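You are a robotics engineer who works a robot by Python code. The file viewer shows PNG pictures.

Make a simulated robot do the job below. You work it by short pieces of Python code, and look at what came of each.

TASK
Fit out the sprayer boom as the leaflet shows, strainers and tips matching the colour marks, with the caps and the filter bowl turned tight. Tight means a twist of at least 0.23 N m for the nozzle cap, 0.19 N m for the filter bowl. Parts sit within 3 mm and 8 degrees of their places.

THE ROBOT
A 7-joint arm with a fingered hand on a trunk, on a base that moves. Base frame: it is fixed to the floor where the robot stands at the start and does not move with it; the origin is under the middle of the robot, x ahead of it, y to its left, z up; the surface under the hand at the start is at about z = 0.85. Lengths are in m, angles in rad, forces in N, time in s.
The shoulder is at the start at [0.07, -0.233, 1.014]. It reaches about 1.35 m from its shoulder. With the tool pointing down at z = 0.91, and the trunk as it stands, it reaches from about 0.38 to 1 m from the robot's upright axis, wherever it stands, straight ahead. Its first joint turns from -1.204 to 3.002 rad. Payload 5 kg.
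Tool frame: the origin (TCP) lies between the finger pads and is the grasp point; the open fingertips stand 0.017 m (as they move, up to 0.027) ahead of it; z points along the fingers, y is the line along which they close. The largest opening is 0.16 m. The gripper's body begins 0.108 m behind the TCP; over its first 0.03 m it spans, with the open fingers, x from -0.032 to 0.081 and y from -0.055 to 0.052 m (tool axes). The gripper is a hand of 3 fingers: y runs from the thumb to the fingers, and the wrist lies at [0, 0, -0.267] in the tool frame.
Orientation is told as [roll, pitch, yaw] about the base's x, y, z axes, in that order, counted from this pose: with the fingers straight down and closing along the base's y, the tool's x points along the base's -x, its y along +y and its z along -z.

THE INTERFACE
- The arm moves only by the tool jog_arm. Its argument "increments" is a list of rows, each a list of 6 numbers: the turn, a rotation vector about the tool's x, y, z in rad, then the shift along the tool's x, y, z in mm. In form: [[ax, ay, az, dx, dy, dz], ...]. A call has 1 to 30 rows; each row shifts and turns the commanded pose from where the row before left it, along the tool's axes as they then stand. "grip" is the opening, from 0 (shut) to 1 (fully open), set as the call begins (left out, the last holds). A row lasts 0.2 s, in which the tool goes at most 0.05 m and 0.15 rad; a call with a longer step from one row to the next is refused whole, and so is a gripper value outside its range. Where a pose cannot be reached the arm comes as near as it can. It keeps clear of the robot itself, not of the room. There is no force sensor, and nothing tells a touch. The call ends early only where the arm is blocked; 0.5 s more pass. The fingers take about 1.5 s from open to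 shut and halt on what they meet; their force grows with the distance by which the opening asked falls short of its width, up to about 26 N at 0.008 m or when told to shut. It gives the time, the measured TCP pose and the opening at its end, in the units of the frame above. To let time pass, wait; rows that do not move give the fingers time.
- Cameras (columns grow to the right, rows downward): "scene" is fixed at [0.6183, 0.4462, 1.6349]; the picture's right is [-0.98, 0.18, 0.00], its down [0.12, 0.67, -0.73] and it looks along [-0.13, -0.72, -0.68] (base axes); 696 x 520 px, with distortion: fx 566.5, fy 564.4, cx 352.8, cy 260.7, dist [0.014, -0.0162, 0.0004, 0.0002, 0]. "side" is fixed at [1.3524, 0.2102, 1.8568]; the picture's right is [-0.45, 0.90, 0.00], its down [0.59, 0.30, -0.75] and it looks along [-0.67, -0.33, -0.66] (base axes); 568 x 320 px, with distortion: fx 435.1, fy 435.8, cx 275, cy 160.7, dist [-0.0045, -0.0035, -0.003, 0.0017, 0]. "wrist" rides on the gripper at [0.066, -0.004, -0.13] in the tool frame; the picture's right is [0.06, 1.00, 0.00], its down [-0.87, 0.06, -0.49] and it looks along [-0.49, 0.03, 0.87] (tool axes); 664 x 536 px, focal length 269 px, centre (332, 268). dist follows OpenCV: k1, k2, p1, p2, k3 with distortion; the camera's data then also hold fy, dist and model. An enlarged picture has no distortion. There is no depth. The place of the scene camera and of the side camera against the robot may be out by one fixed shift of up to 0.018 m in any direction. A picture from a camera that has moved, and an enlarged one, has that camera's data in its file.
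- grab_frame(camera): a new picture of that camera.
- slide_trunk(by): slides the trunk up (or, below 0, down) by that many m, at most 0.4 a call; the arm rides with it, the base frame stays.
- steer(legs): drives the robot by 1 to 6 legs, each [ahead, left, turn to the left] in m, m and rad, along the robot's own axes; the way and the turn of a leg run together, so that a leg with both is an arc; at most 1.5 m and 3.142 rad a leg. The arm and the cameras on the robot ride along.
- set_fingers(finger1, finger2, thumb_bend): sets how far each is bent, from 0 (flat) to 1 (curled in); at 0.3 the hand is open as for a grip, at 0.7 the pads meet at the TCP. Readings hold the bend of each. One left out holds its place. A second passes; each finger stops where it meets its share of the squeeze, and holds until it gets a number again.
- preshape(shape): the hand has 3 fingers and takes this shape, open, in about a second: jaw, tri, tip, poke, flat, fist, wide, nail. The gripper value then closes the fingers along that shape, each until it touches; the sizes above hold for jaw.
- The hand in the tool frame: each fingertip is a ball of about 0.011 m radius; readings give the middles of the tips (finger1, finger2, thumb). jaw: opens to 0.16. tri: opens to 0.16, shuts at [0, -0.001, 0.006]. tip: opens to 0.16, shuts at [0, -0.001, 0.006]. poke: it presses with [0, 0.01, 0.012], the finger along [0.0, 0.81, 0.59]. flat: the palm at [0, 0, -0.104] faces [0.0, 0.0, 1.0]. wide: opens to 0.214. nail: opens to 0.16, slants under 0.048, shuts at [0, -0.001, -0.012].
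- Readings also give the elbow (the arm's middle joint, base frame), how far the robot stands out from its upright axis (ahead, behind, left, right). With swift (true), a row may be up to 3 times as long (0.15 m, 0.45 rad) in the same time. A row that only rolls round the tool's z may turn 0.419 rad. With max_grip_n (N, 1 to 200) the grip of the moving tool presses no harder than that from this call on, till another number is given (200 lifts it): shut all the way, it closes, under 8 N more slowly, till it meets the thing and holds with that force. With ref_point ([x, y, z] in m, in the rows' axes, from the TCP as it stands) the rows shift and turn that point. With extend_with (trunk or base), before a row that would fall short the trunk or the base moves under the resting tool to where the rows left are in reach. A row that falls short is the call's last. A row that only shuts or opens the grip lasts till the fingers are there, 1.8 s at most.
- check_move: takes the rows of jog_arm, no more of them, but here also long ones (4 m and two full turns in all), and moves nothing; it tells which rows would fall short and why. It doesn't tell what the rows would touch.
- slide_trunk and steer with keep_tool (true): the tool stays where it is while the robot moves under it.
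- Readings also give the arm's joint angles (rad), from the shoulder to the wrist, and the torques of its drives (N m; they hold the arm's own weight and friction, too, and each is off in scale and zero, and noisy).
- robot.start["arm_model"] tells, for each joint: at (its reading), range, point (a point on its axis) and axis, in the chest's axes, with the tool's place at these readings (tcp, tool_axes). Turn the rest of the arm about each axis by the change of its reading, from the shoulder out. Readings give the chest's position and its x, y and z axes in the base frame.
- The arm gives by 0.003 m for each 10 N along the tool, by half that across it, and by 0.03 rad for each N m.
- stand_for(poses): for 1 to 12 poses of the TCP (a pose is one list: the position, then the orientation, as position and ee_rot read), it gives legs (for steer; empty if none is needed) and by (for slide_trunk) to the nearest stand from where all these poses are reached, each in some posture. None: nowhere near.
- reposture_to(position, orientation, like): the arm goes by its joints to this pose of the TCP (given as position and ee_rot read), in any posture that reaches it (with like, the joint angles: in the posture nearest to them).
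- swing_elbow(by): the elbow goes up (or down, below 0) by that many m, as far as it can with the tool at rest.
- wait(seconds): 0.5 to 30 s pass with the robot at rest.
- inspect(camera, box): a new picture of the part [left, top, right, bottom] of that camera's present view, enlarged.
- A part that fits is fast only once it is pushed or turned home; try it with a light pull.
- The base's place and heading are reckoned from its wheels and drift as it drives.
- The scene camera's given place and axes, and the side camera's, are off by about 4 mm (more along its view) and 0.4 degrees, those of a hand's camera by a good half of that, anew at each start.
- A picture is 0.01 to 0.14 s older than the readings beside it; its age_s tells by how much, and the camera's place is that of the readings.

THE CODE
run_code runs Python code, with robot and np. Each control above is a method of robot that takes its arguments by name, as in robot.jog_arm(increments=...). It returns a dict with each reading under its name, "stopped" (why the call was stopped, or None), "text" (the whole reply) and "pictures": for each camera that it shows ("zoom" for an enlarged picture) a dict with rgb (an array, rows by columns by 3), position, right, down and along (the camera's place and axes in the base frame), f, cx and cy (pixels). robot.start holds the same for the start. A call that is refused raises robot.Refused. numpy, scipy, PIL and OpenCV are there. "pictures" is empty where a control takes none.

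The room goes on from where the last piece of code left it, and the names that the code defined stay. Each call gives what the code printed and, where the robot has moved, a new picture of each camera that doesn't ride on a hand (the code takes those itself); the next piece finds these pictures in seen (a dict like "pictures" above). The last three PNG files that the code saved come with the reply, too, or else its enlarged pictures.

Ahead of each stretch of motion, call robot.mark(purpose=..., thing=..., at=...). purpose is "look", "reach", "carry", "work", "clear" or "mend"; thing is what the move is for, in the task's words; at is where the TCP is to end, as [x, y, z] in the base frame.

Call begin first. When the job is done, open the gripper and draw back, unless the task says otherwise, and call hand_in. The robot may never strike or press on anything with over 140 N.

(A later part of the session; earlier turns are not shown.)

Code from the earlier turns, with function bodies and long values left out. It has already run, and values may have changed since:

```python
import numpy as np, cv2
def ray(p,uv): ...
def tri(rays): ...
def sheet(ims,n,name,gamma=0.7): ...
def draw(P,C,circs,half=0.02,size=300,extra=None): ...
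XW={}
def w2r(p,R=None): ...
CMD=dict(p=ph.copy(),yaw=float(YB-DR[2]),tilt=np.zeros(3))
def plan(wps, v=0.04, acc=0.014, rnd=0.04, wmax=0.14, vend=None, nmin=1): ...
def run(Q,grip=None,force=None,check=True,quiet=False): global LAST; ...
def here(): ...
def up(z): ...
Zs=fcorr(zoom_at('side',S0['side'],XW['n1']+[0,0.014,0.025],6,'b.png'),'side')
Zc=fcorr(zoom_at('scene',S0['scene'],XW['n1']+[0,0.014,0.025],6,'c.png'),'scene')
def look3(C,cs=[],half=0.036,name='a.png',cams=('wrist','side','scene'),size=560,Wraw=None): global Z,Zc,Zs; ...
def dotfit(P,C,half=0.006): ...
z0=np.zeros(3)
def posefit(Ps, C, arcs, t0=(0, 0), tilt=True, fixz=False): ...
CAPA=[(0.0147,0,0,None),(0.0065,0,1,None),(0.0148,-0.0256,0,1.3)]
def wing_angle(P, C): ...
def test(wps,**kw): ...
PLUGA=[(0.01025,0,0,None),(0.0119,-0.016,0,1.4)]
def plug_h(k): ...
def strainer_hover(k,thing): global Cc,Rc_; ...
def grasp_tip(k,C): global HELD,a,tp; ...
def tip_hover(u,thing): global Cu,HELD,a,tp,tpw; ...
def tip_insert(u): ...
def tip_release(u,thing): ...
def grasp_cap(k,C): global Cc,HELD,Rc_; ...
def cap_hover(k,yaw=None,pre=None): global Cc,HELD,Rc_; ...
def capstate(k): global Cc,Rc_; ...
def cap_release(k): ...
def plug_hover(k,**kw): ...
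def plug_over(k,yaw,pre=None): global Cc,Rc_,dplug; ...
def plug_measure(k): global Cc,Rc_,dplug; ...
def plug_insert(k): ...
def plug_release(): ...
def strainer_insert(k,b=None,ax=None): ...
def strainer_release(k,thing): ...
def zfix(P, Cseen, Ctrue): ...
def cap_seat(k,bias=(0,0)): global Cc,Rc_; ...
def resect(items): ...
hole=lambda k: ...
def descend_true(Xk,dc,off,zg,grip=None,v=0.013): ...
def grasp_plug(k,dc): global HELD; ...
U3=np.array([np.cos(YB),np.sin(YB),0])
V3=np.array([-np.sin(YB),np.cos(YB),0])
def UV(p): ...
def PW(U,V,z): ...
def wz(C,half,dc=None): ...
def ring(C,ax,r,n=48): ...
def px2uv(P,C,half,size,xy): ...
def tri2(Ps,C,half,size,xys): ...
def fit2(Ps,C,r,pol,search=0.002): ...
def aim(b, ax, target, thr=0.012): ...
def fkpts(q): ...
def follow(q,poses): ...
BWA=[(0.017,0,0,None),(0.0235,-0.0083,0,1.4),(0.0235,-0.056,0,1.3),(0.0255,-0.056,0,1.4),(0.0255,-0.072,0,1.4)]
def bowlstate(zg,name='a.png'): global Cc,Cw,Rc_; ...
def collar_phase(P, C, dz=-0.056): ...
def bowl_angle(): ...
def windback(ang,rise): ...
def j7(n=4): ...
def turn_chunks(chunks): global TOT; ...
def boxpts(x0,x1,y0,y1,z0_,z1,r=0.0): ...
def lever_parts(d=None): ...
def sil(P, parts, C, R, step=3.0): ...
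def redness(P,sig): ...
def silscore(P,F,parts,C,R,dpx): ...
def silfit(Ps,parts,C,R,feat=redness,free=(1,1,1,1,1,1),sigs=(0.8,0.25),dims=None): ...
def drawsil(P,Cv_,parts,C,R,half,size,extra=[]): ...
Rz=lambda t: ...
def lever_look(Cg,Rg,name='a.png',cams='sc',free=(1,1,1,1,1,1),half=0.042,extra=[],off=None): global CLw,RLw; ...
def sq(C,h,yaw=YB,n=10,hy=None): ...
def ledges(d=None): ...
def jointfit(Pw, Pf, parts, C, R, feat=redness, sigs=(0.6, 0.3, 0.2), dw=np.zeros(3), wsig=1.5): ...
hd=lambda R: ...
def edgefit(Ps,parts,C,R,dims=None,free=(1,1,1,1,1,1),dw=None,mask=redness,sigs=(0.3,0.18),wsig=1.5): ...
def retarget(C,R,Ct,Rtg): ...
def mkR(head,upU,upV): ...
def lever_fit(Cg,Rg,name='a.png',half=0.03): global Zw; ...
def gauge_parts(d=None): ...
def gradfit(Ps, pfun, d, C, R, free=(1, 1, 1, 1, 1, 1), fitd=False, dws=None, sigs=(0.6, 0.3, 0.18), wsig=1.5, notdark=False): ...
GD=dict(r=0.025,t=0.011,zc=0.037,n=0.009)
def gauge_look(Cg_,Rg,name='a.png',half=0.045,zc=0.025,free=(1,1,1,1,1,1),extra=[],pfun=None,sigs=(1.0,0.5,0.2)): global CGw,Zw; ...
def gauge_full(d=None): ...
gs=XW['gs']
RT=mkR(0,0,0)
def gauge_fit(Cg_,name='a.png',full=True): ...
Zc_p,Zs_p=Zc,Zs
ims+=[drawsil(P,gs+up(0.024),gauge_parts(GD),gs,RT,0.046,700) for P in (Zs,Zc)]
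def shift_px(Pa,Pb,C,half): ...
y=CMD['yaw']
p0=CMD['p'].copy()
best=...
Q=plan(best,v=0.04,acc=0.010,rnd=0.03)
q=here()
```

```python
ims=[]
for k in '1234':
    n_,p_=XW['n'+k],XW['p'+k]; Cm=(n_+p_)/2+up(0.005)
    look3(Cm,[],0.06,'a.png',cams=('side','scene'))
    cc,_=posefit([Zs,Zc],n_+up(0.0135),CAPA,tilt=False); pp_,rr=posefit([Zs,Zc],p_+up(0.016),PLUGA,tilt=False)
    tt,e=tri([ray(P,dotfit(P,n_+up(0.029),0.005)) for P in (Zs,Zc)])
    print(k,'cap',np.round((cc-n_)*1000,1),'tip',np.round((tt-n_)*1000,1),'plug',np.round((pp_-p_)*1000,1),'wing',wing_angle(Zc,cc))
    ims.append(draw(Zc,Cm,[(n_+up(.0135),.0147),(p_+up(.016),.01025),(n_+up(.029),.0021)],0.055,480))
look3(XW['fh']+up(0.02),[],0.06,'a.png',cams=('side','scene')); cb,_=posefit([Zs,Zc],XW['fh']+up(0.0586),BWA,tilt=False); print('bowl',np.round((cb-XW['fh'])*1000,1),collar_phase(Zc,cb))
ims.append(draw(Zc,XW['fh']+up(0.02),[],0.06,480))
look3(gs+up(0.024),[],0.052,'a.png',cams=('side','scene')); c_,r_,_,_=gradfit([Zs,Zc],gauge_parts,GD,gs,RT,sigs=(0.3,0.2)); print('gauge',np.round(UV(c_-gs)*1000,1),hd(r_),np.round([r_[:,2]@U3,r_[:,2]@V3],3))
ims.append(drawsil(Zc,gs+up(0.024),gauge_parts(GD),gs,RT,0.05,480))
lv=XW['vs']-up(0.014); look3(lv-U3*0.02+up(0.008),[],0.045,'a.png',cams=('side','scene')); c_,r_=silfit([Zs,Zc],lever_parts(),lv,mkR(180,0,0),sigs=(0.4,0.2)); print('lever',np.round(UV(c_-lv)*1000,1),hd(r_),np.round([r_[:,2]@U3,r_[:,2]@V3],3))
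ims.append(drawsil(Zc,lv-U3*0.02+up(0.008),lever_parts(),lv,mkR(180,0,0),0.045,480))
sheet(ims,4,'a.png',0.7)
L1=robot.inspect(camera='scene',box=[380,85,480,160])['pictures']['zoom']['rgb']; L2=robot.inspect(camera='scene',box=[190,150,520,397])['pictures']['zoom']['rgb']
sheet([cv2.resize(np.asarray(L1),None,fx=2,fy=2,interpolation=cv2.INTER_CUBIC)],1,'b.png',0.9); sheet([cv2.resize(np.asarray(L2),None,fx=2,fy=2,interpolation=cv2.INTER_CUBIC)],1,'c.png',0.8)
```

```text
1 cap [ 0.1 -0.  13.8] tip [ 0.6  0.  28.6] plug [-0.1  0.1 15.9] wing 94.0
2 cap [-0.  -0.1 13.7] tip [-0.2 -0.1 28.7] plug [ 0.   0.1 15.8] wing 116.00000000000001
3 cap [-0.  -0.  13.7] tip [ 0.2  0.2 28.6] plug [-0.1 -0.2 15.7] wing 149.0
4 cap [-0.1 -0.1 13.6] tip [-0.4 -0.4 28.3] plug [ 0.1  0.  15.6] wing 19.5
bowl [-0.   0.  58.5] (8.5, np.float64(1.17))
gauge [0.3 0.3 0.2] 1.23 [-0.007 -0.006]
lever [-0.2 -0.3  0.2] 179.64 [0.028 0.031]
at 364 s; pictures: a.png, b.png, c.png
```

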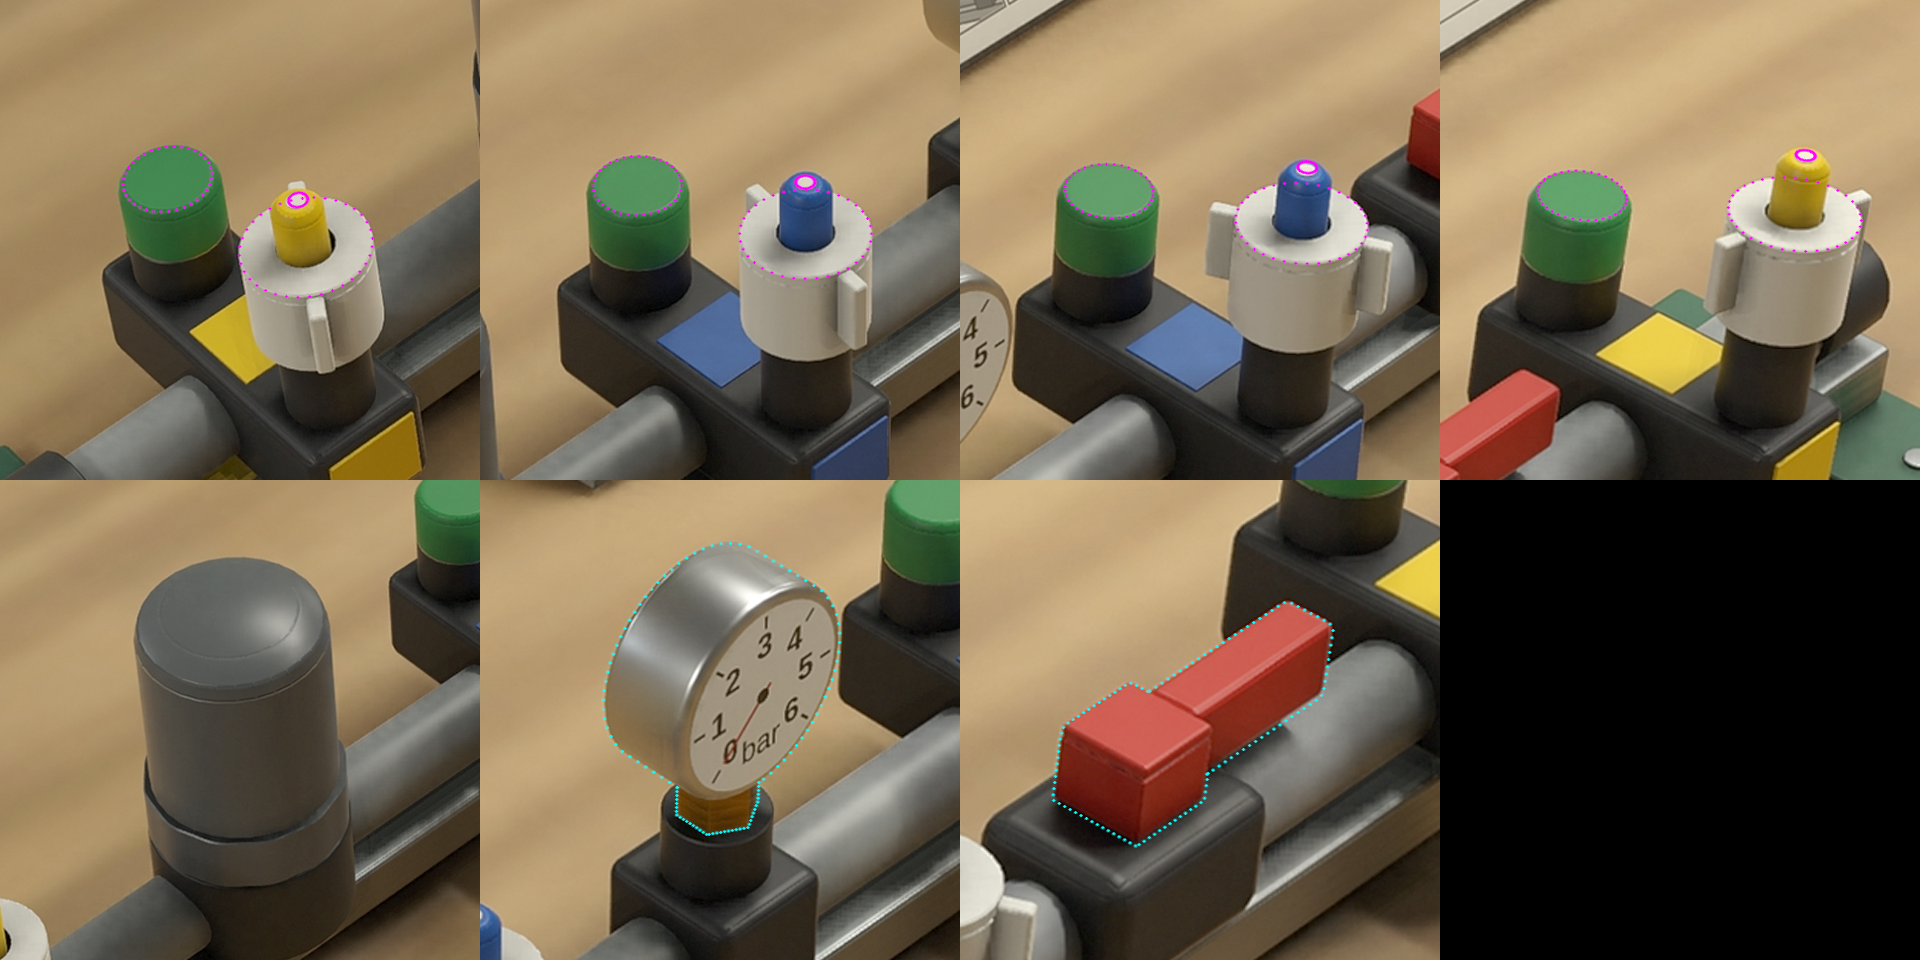

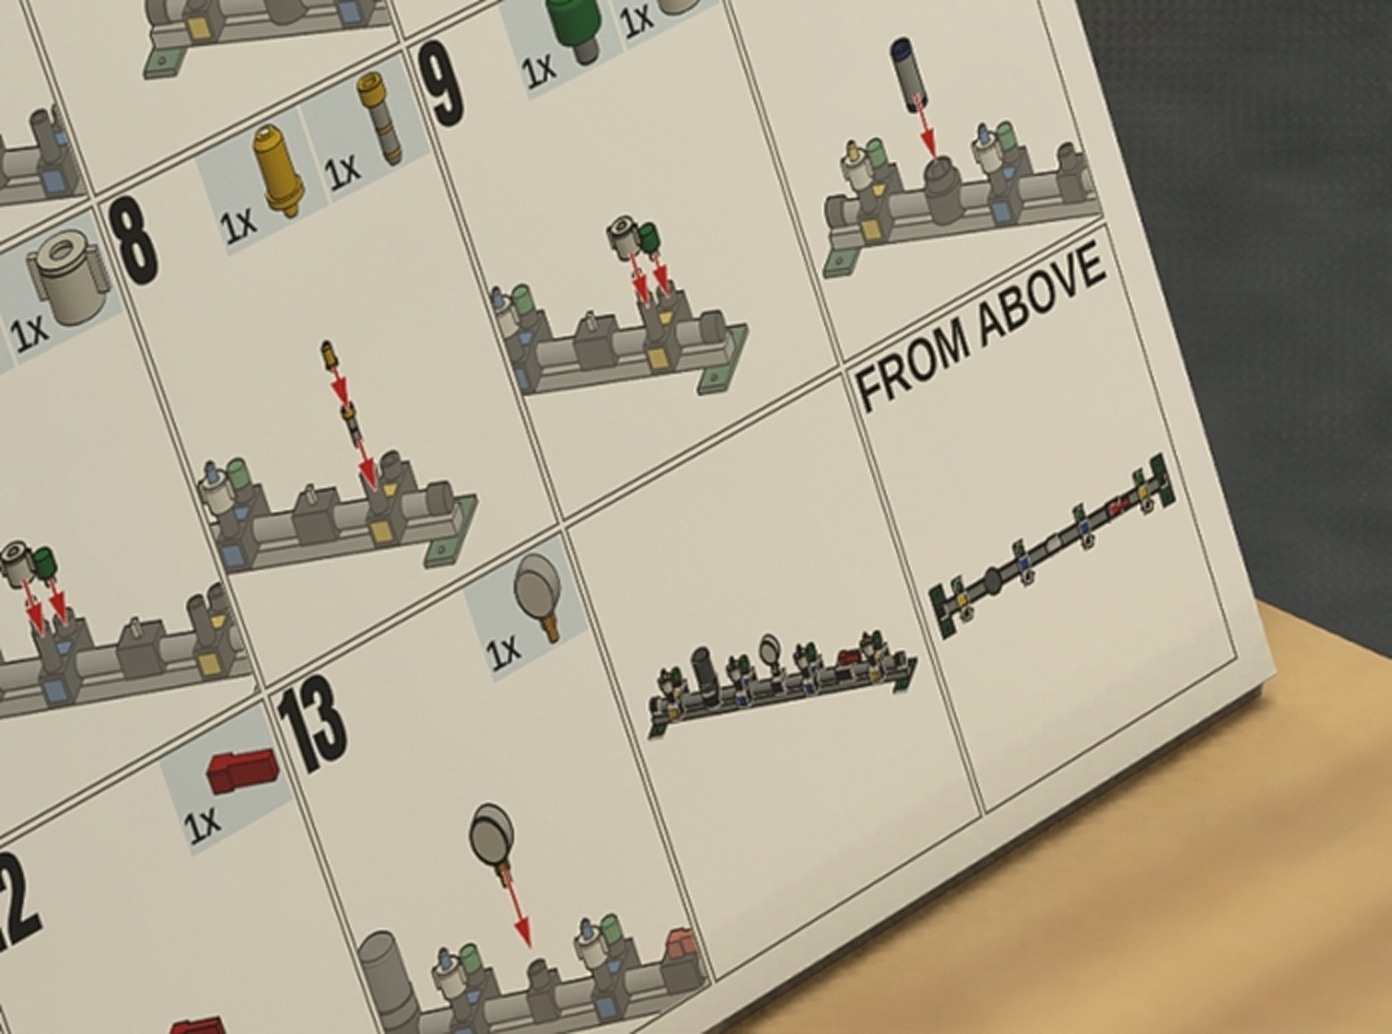

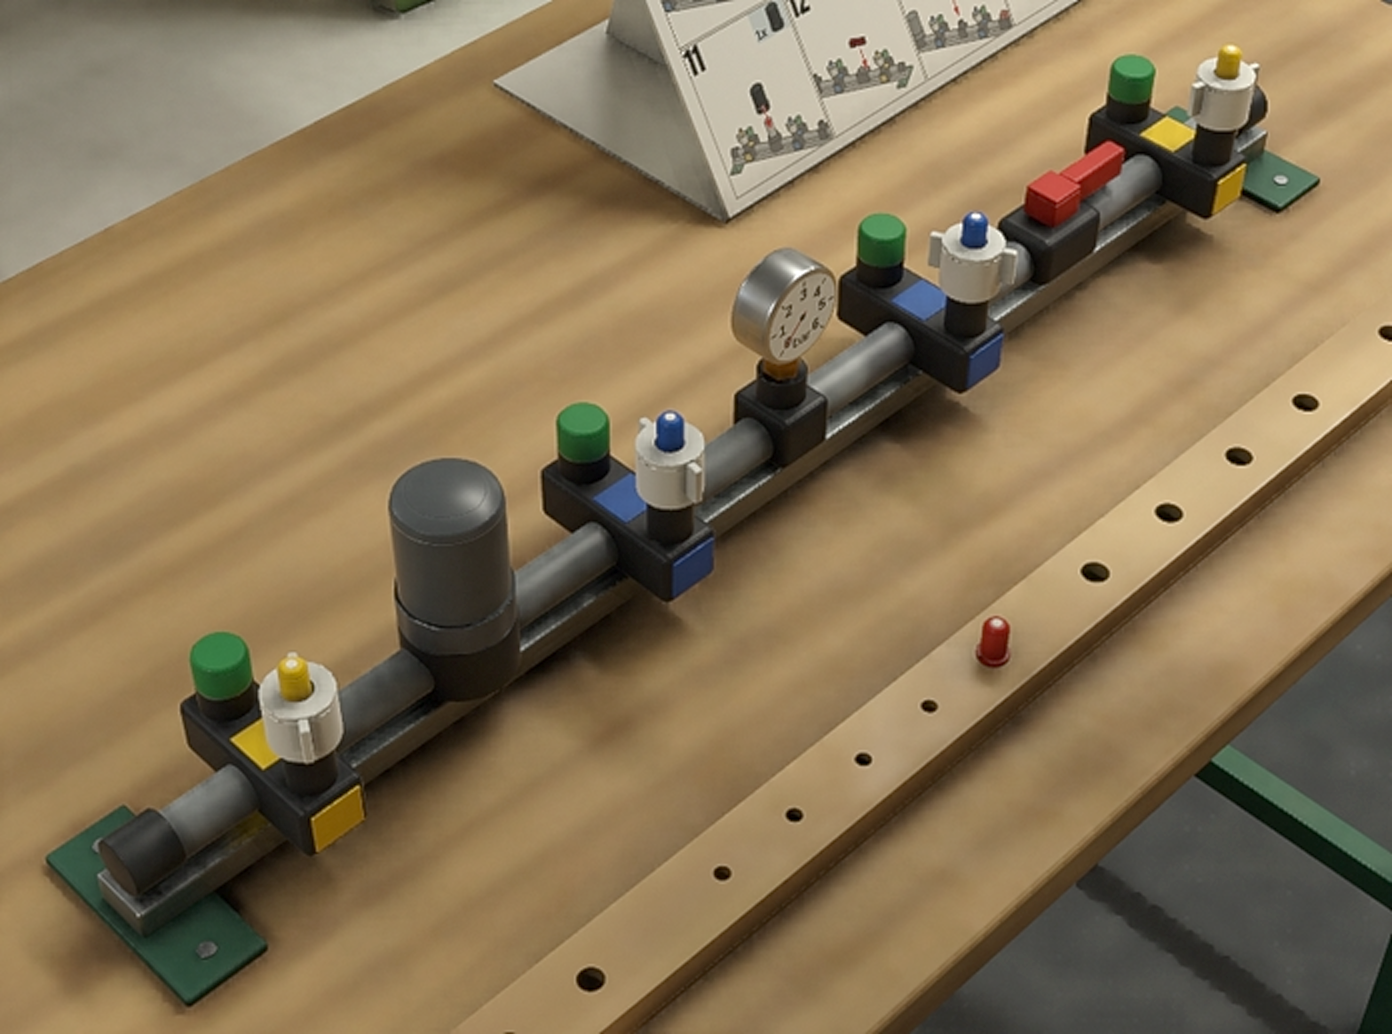

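Request:
hand_in()

```text
Handed in.
```

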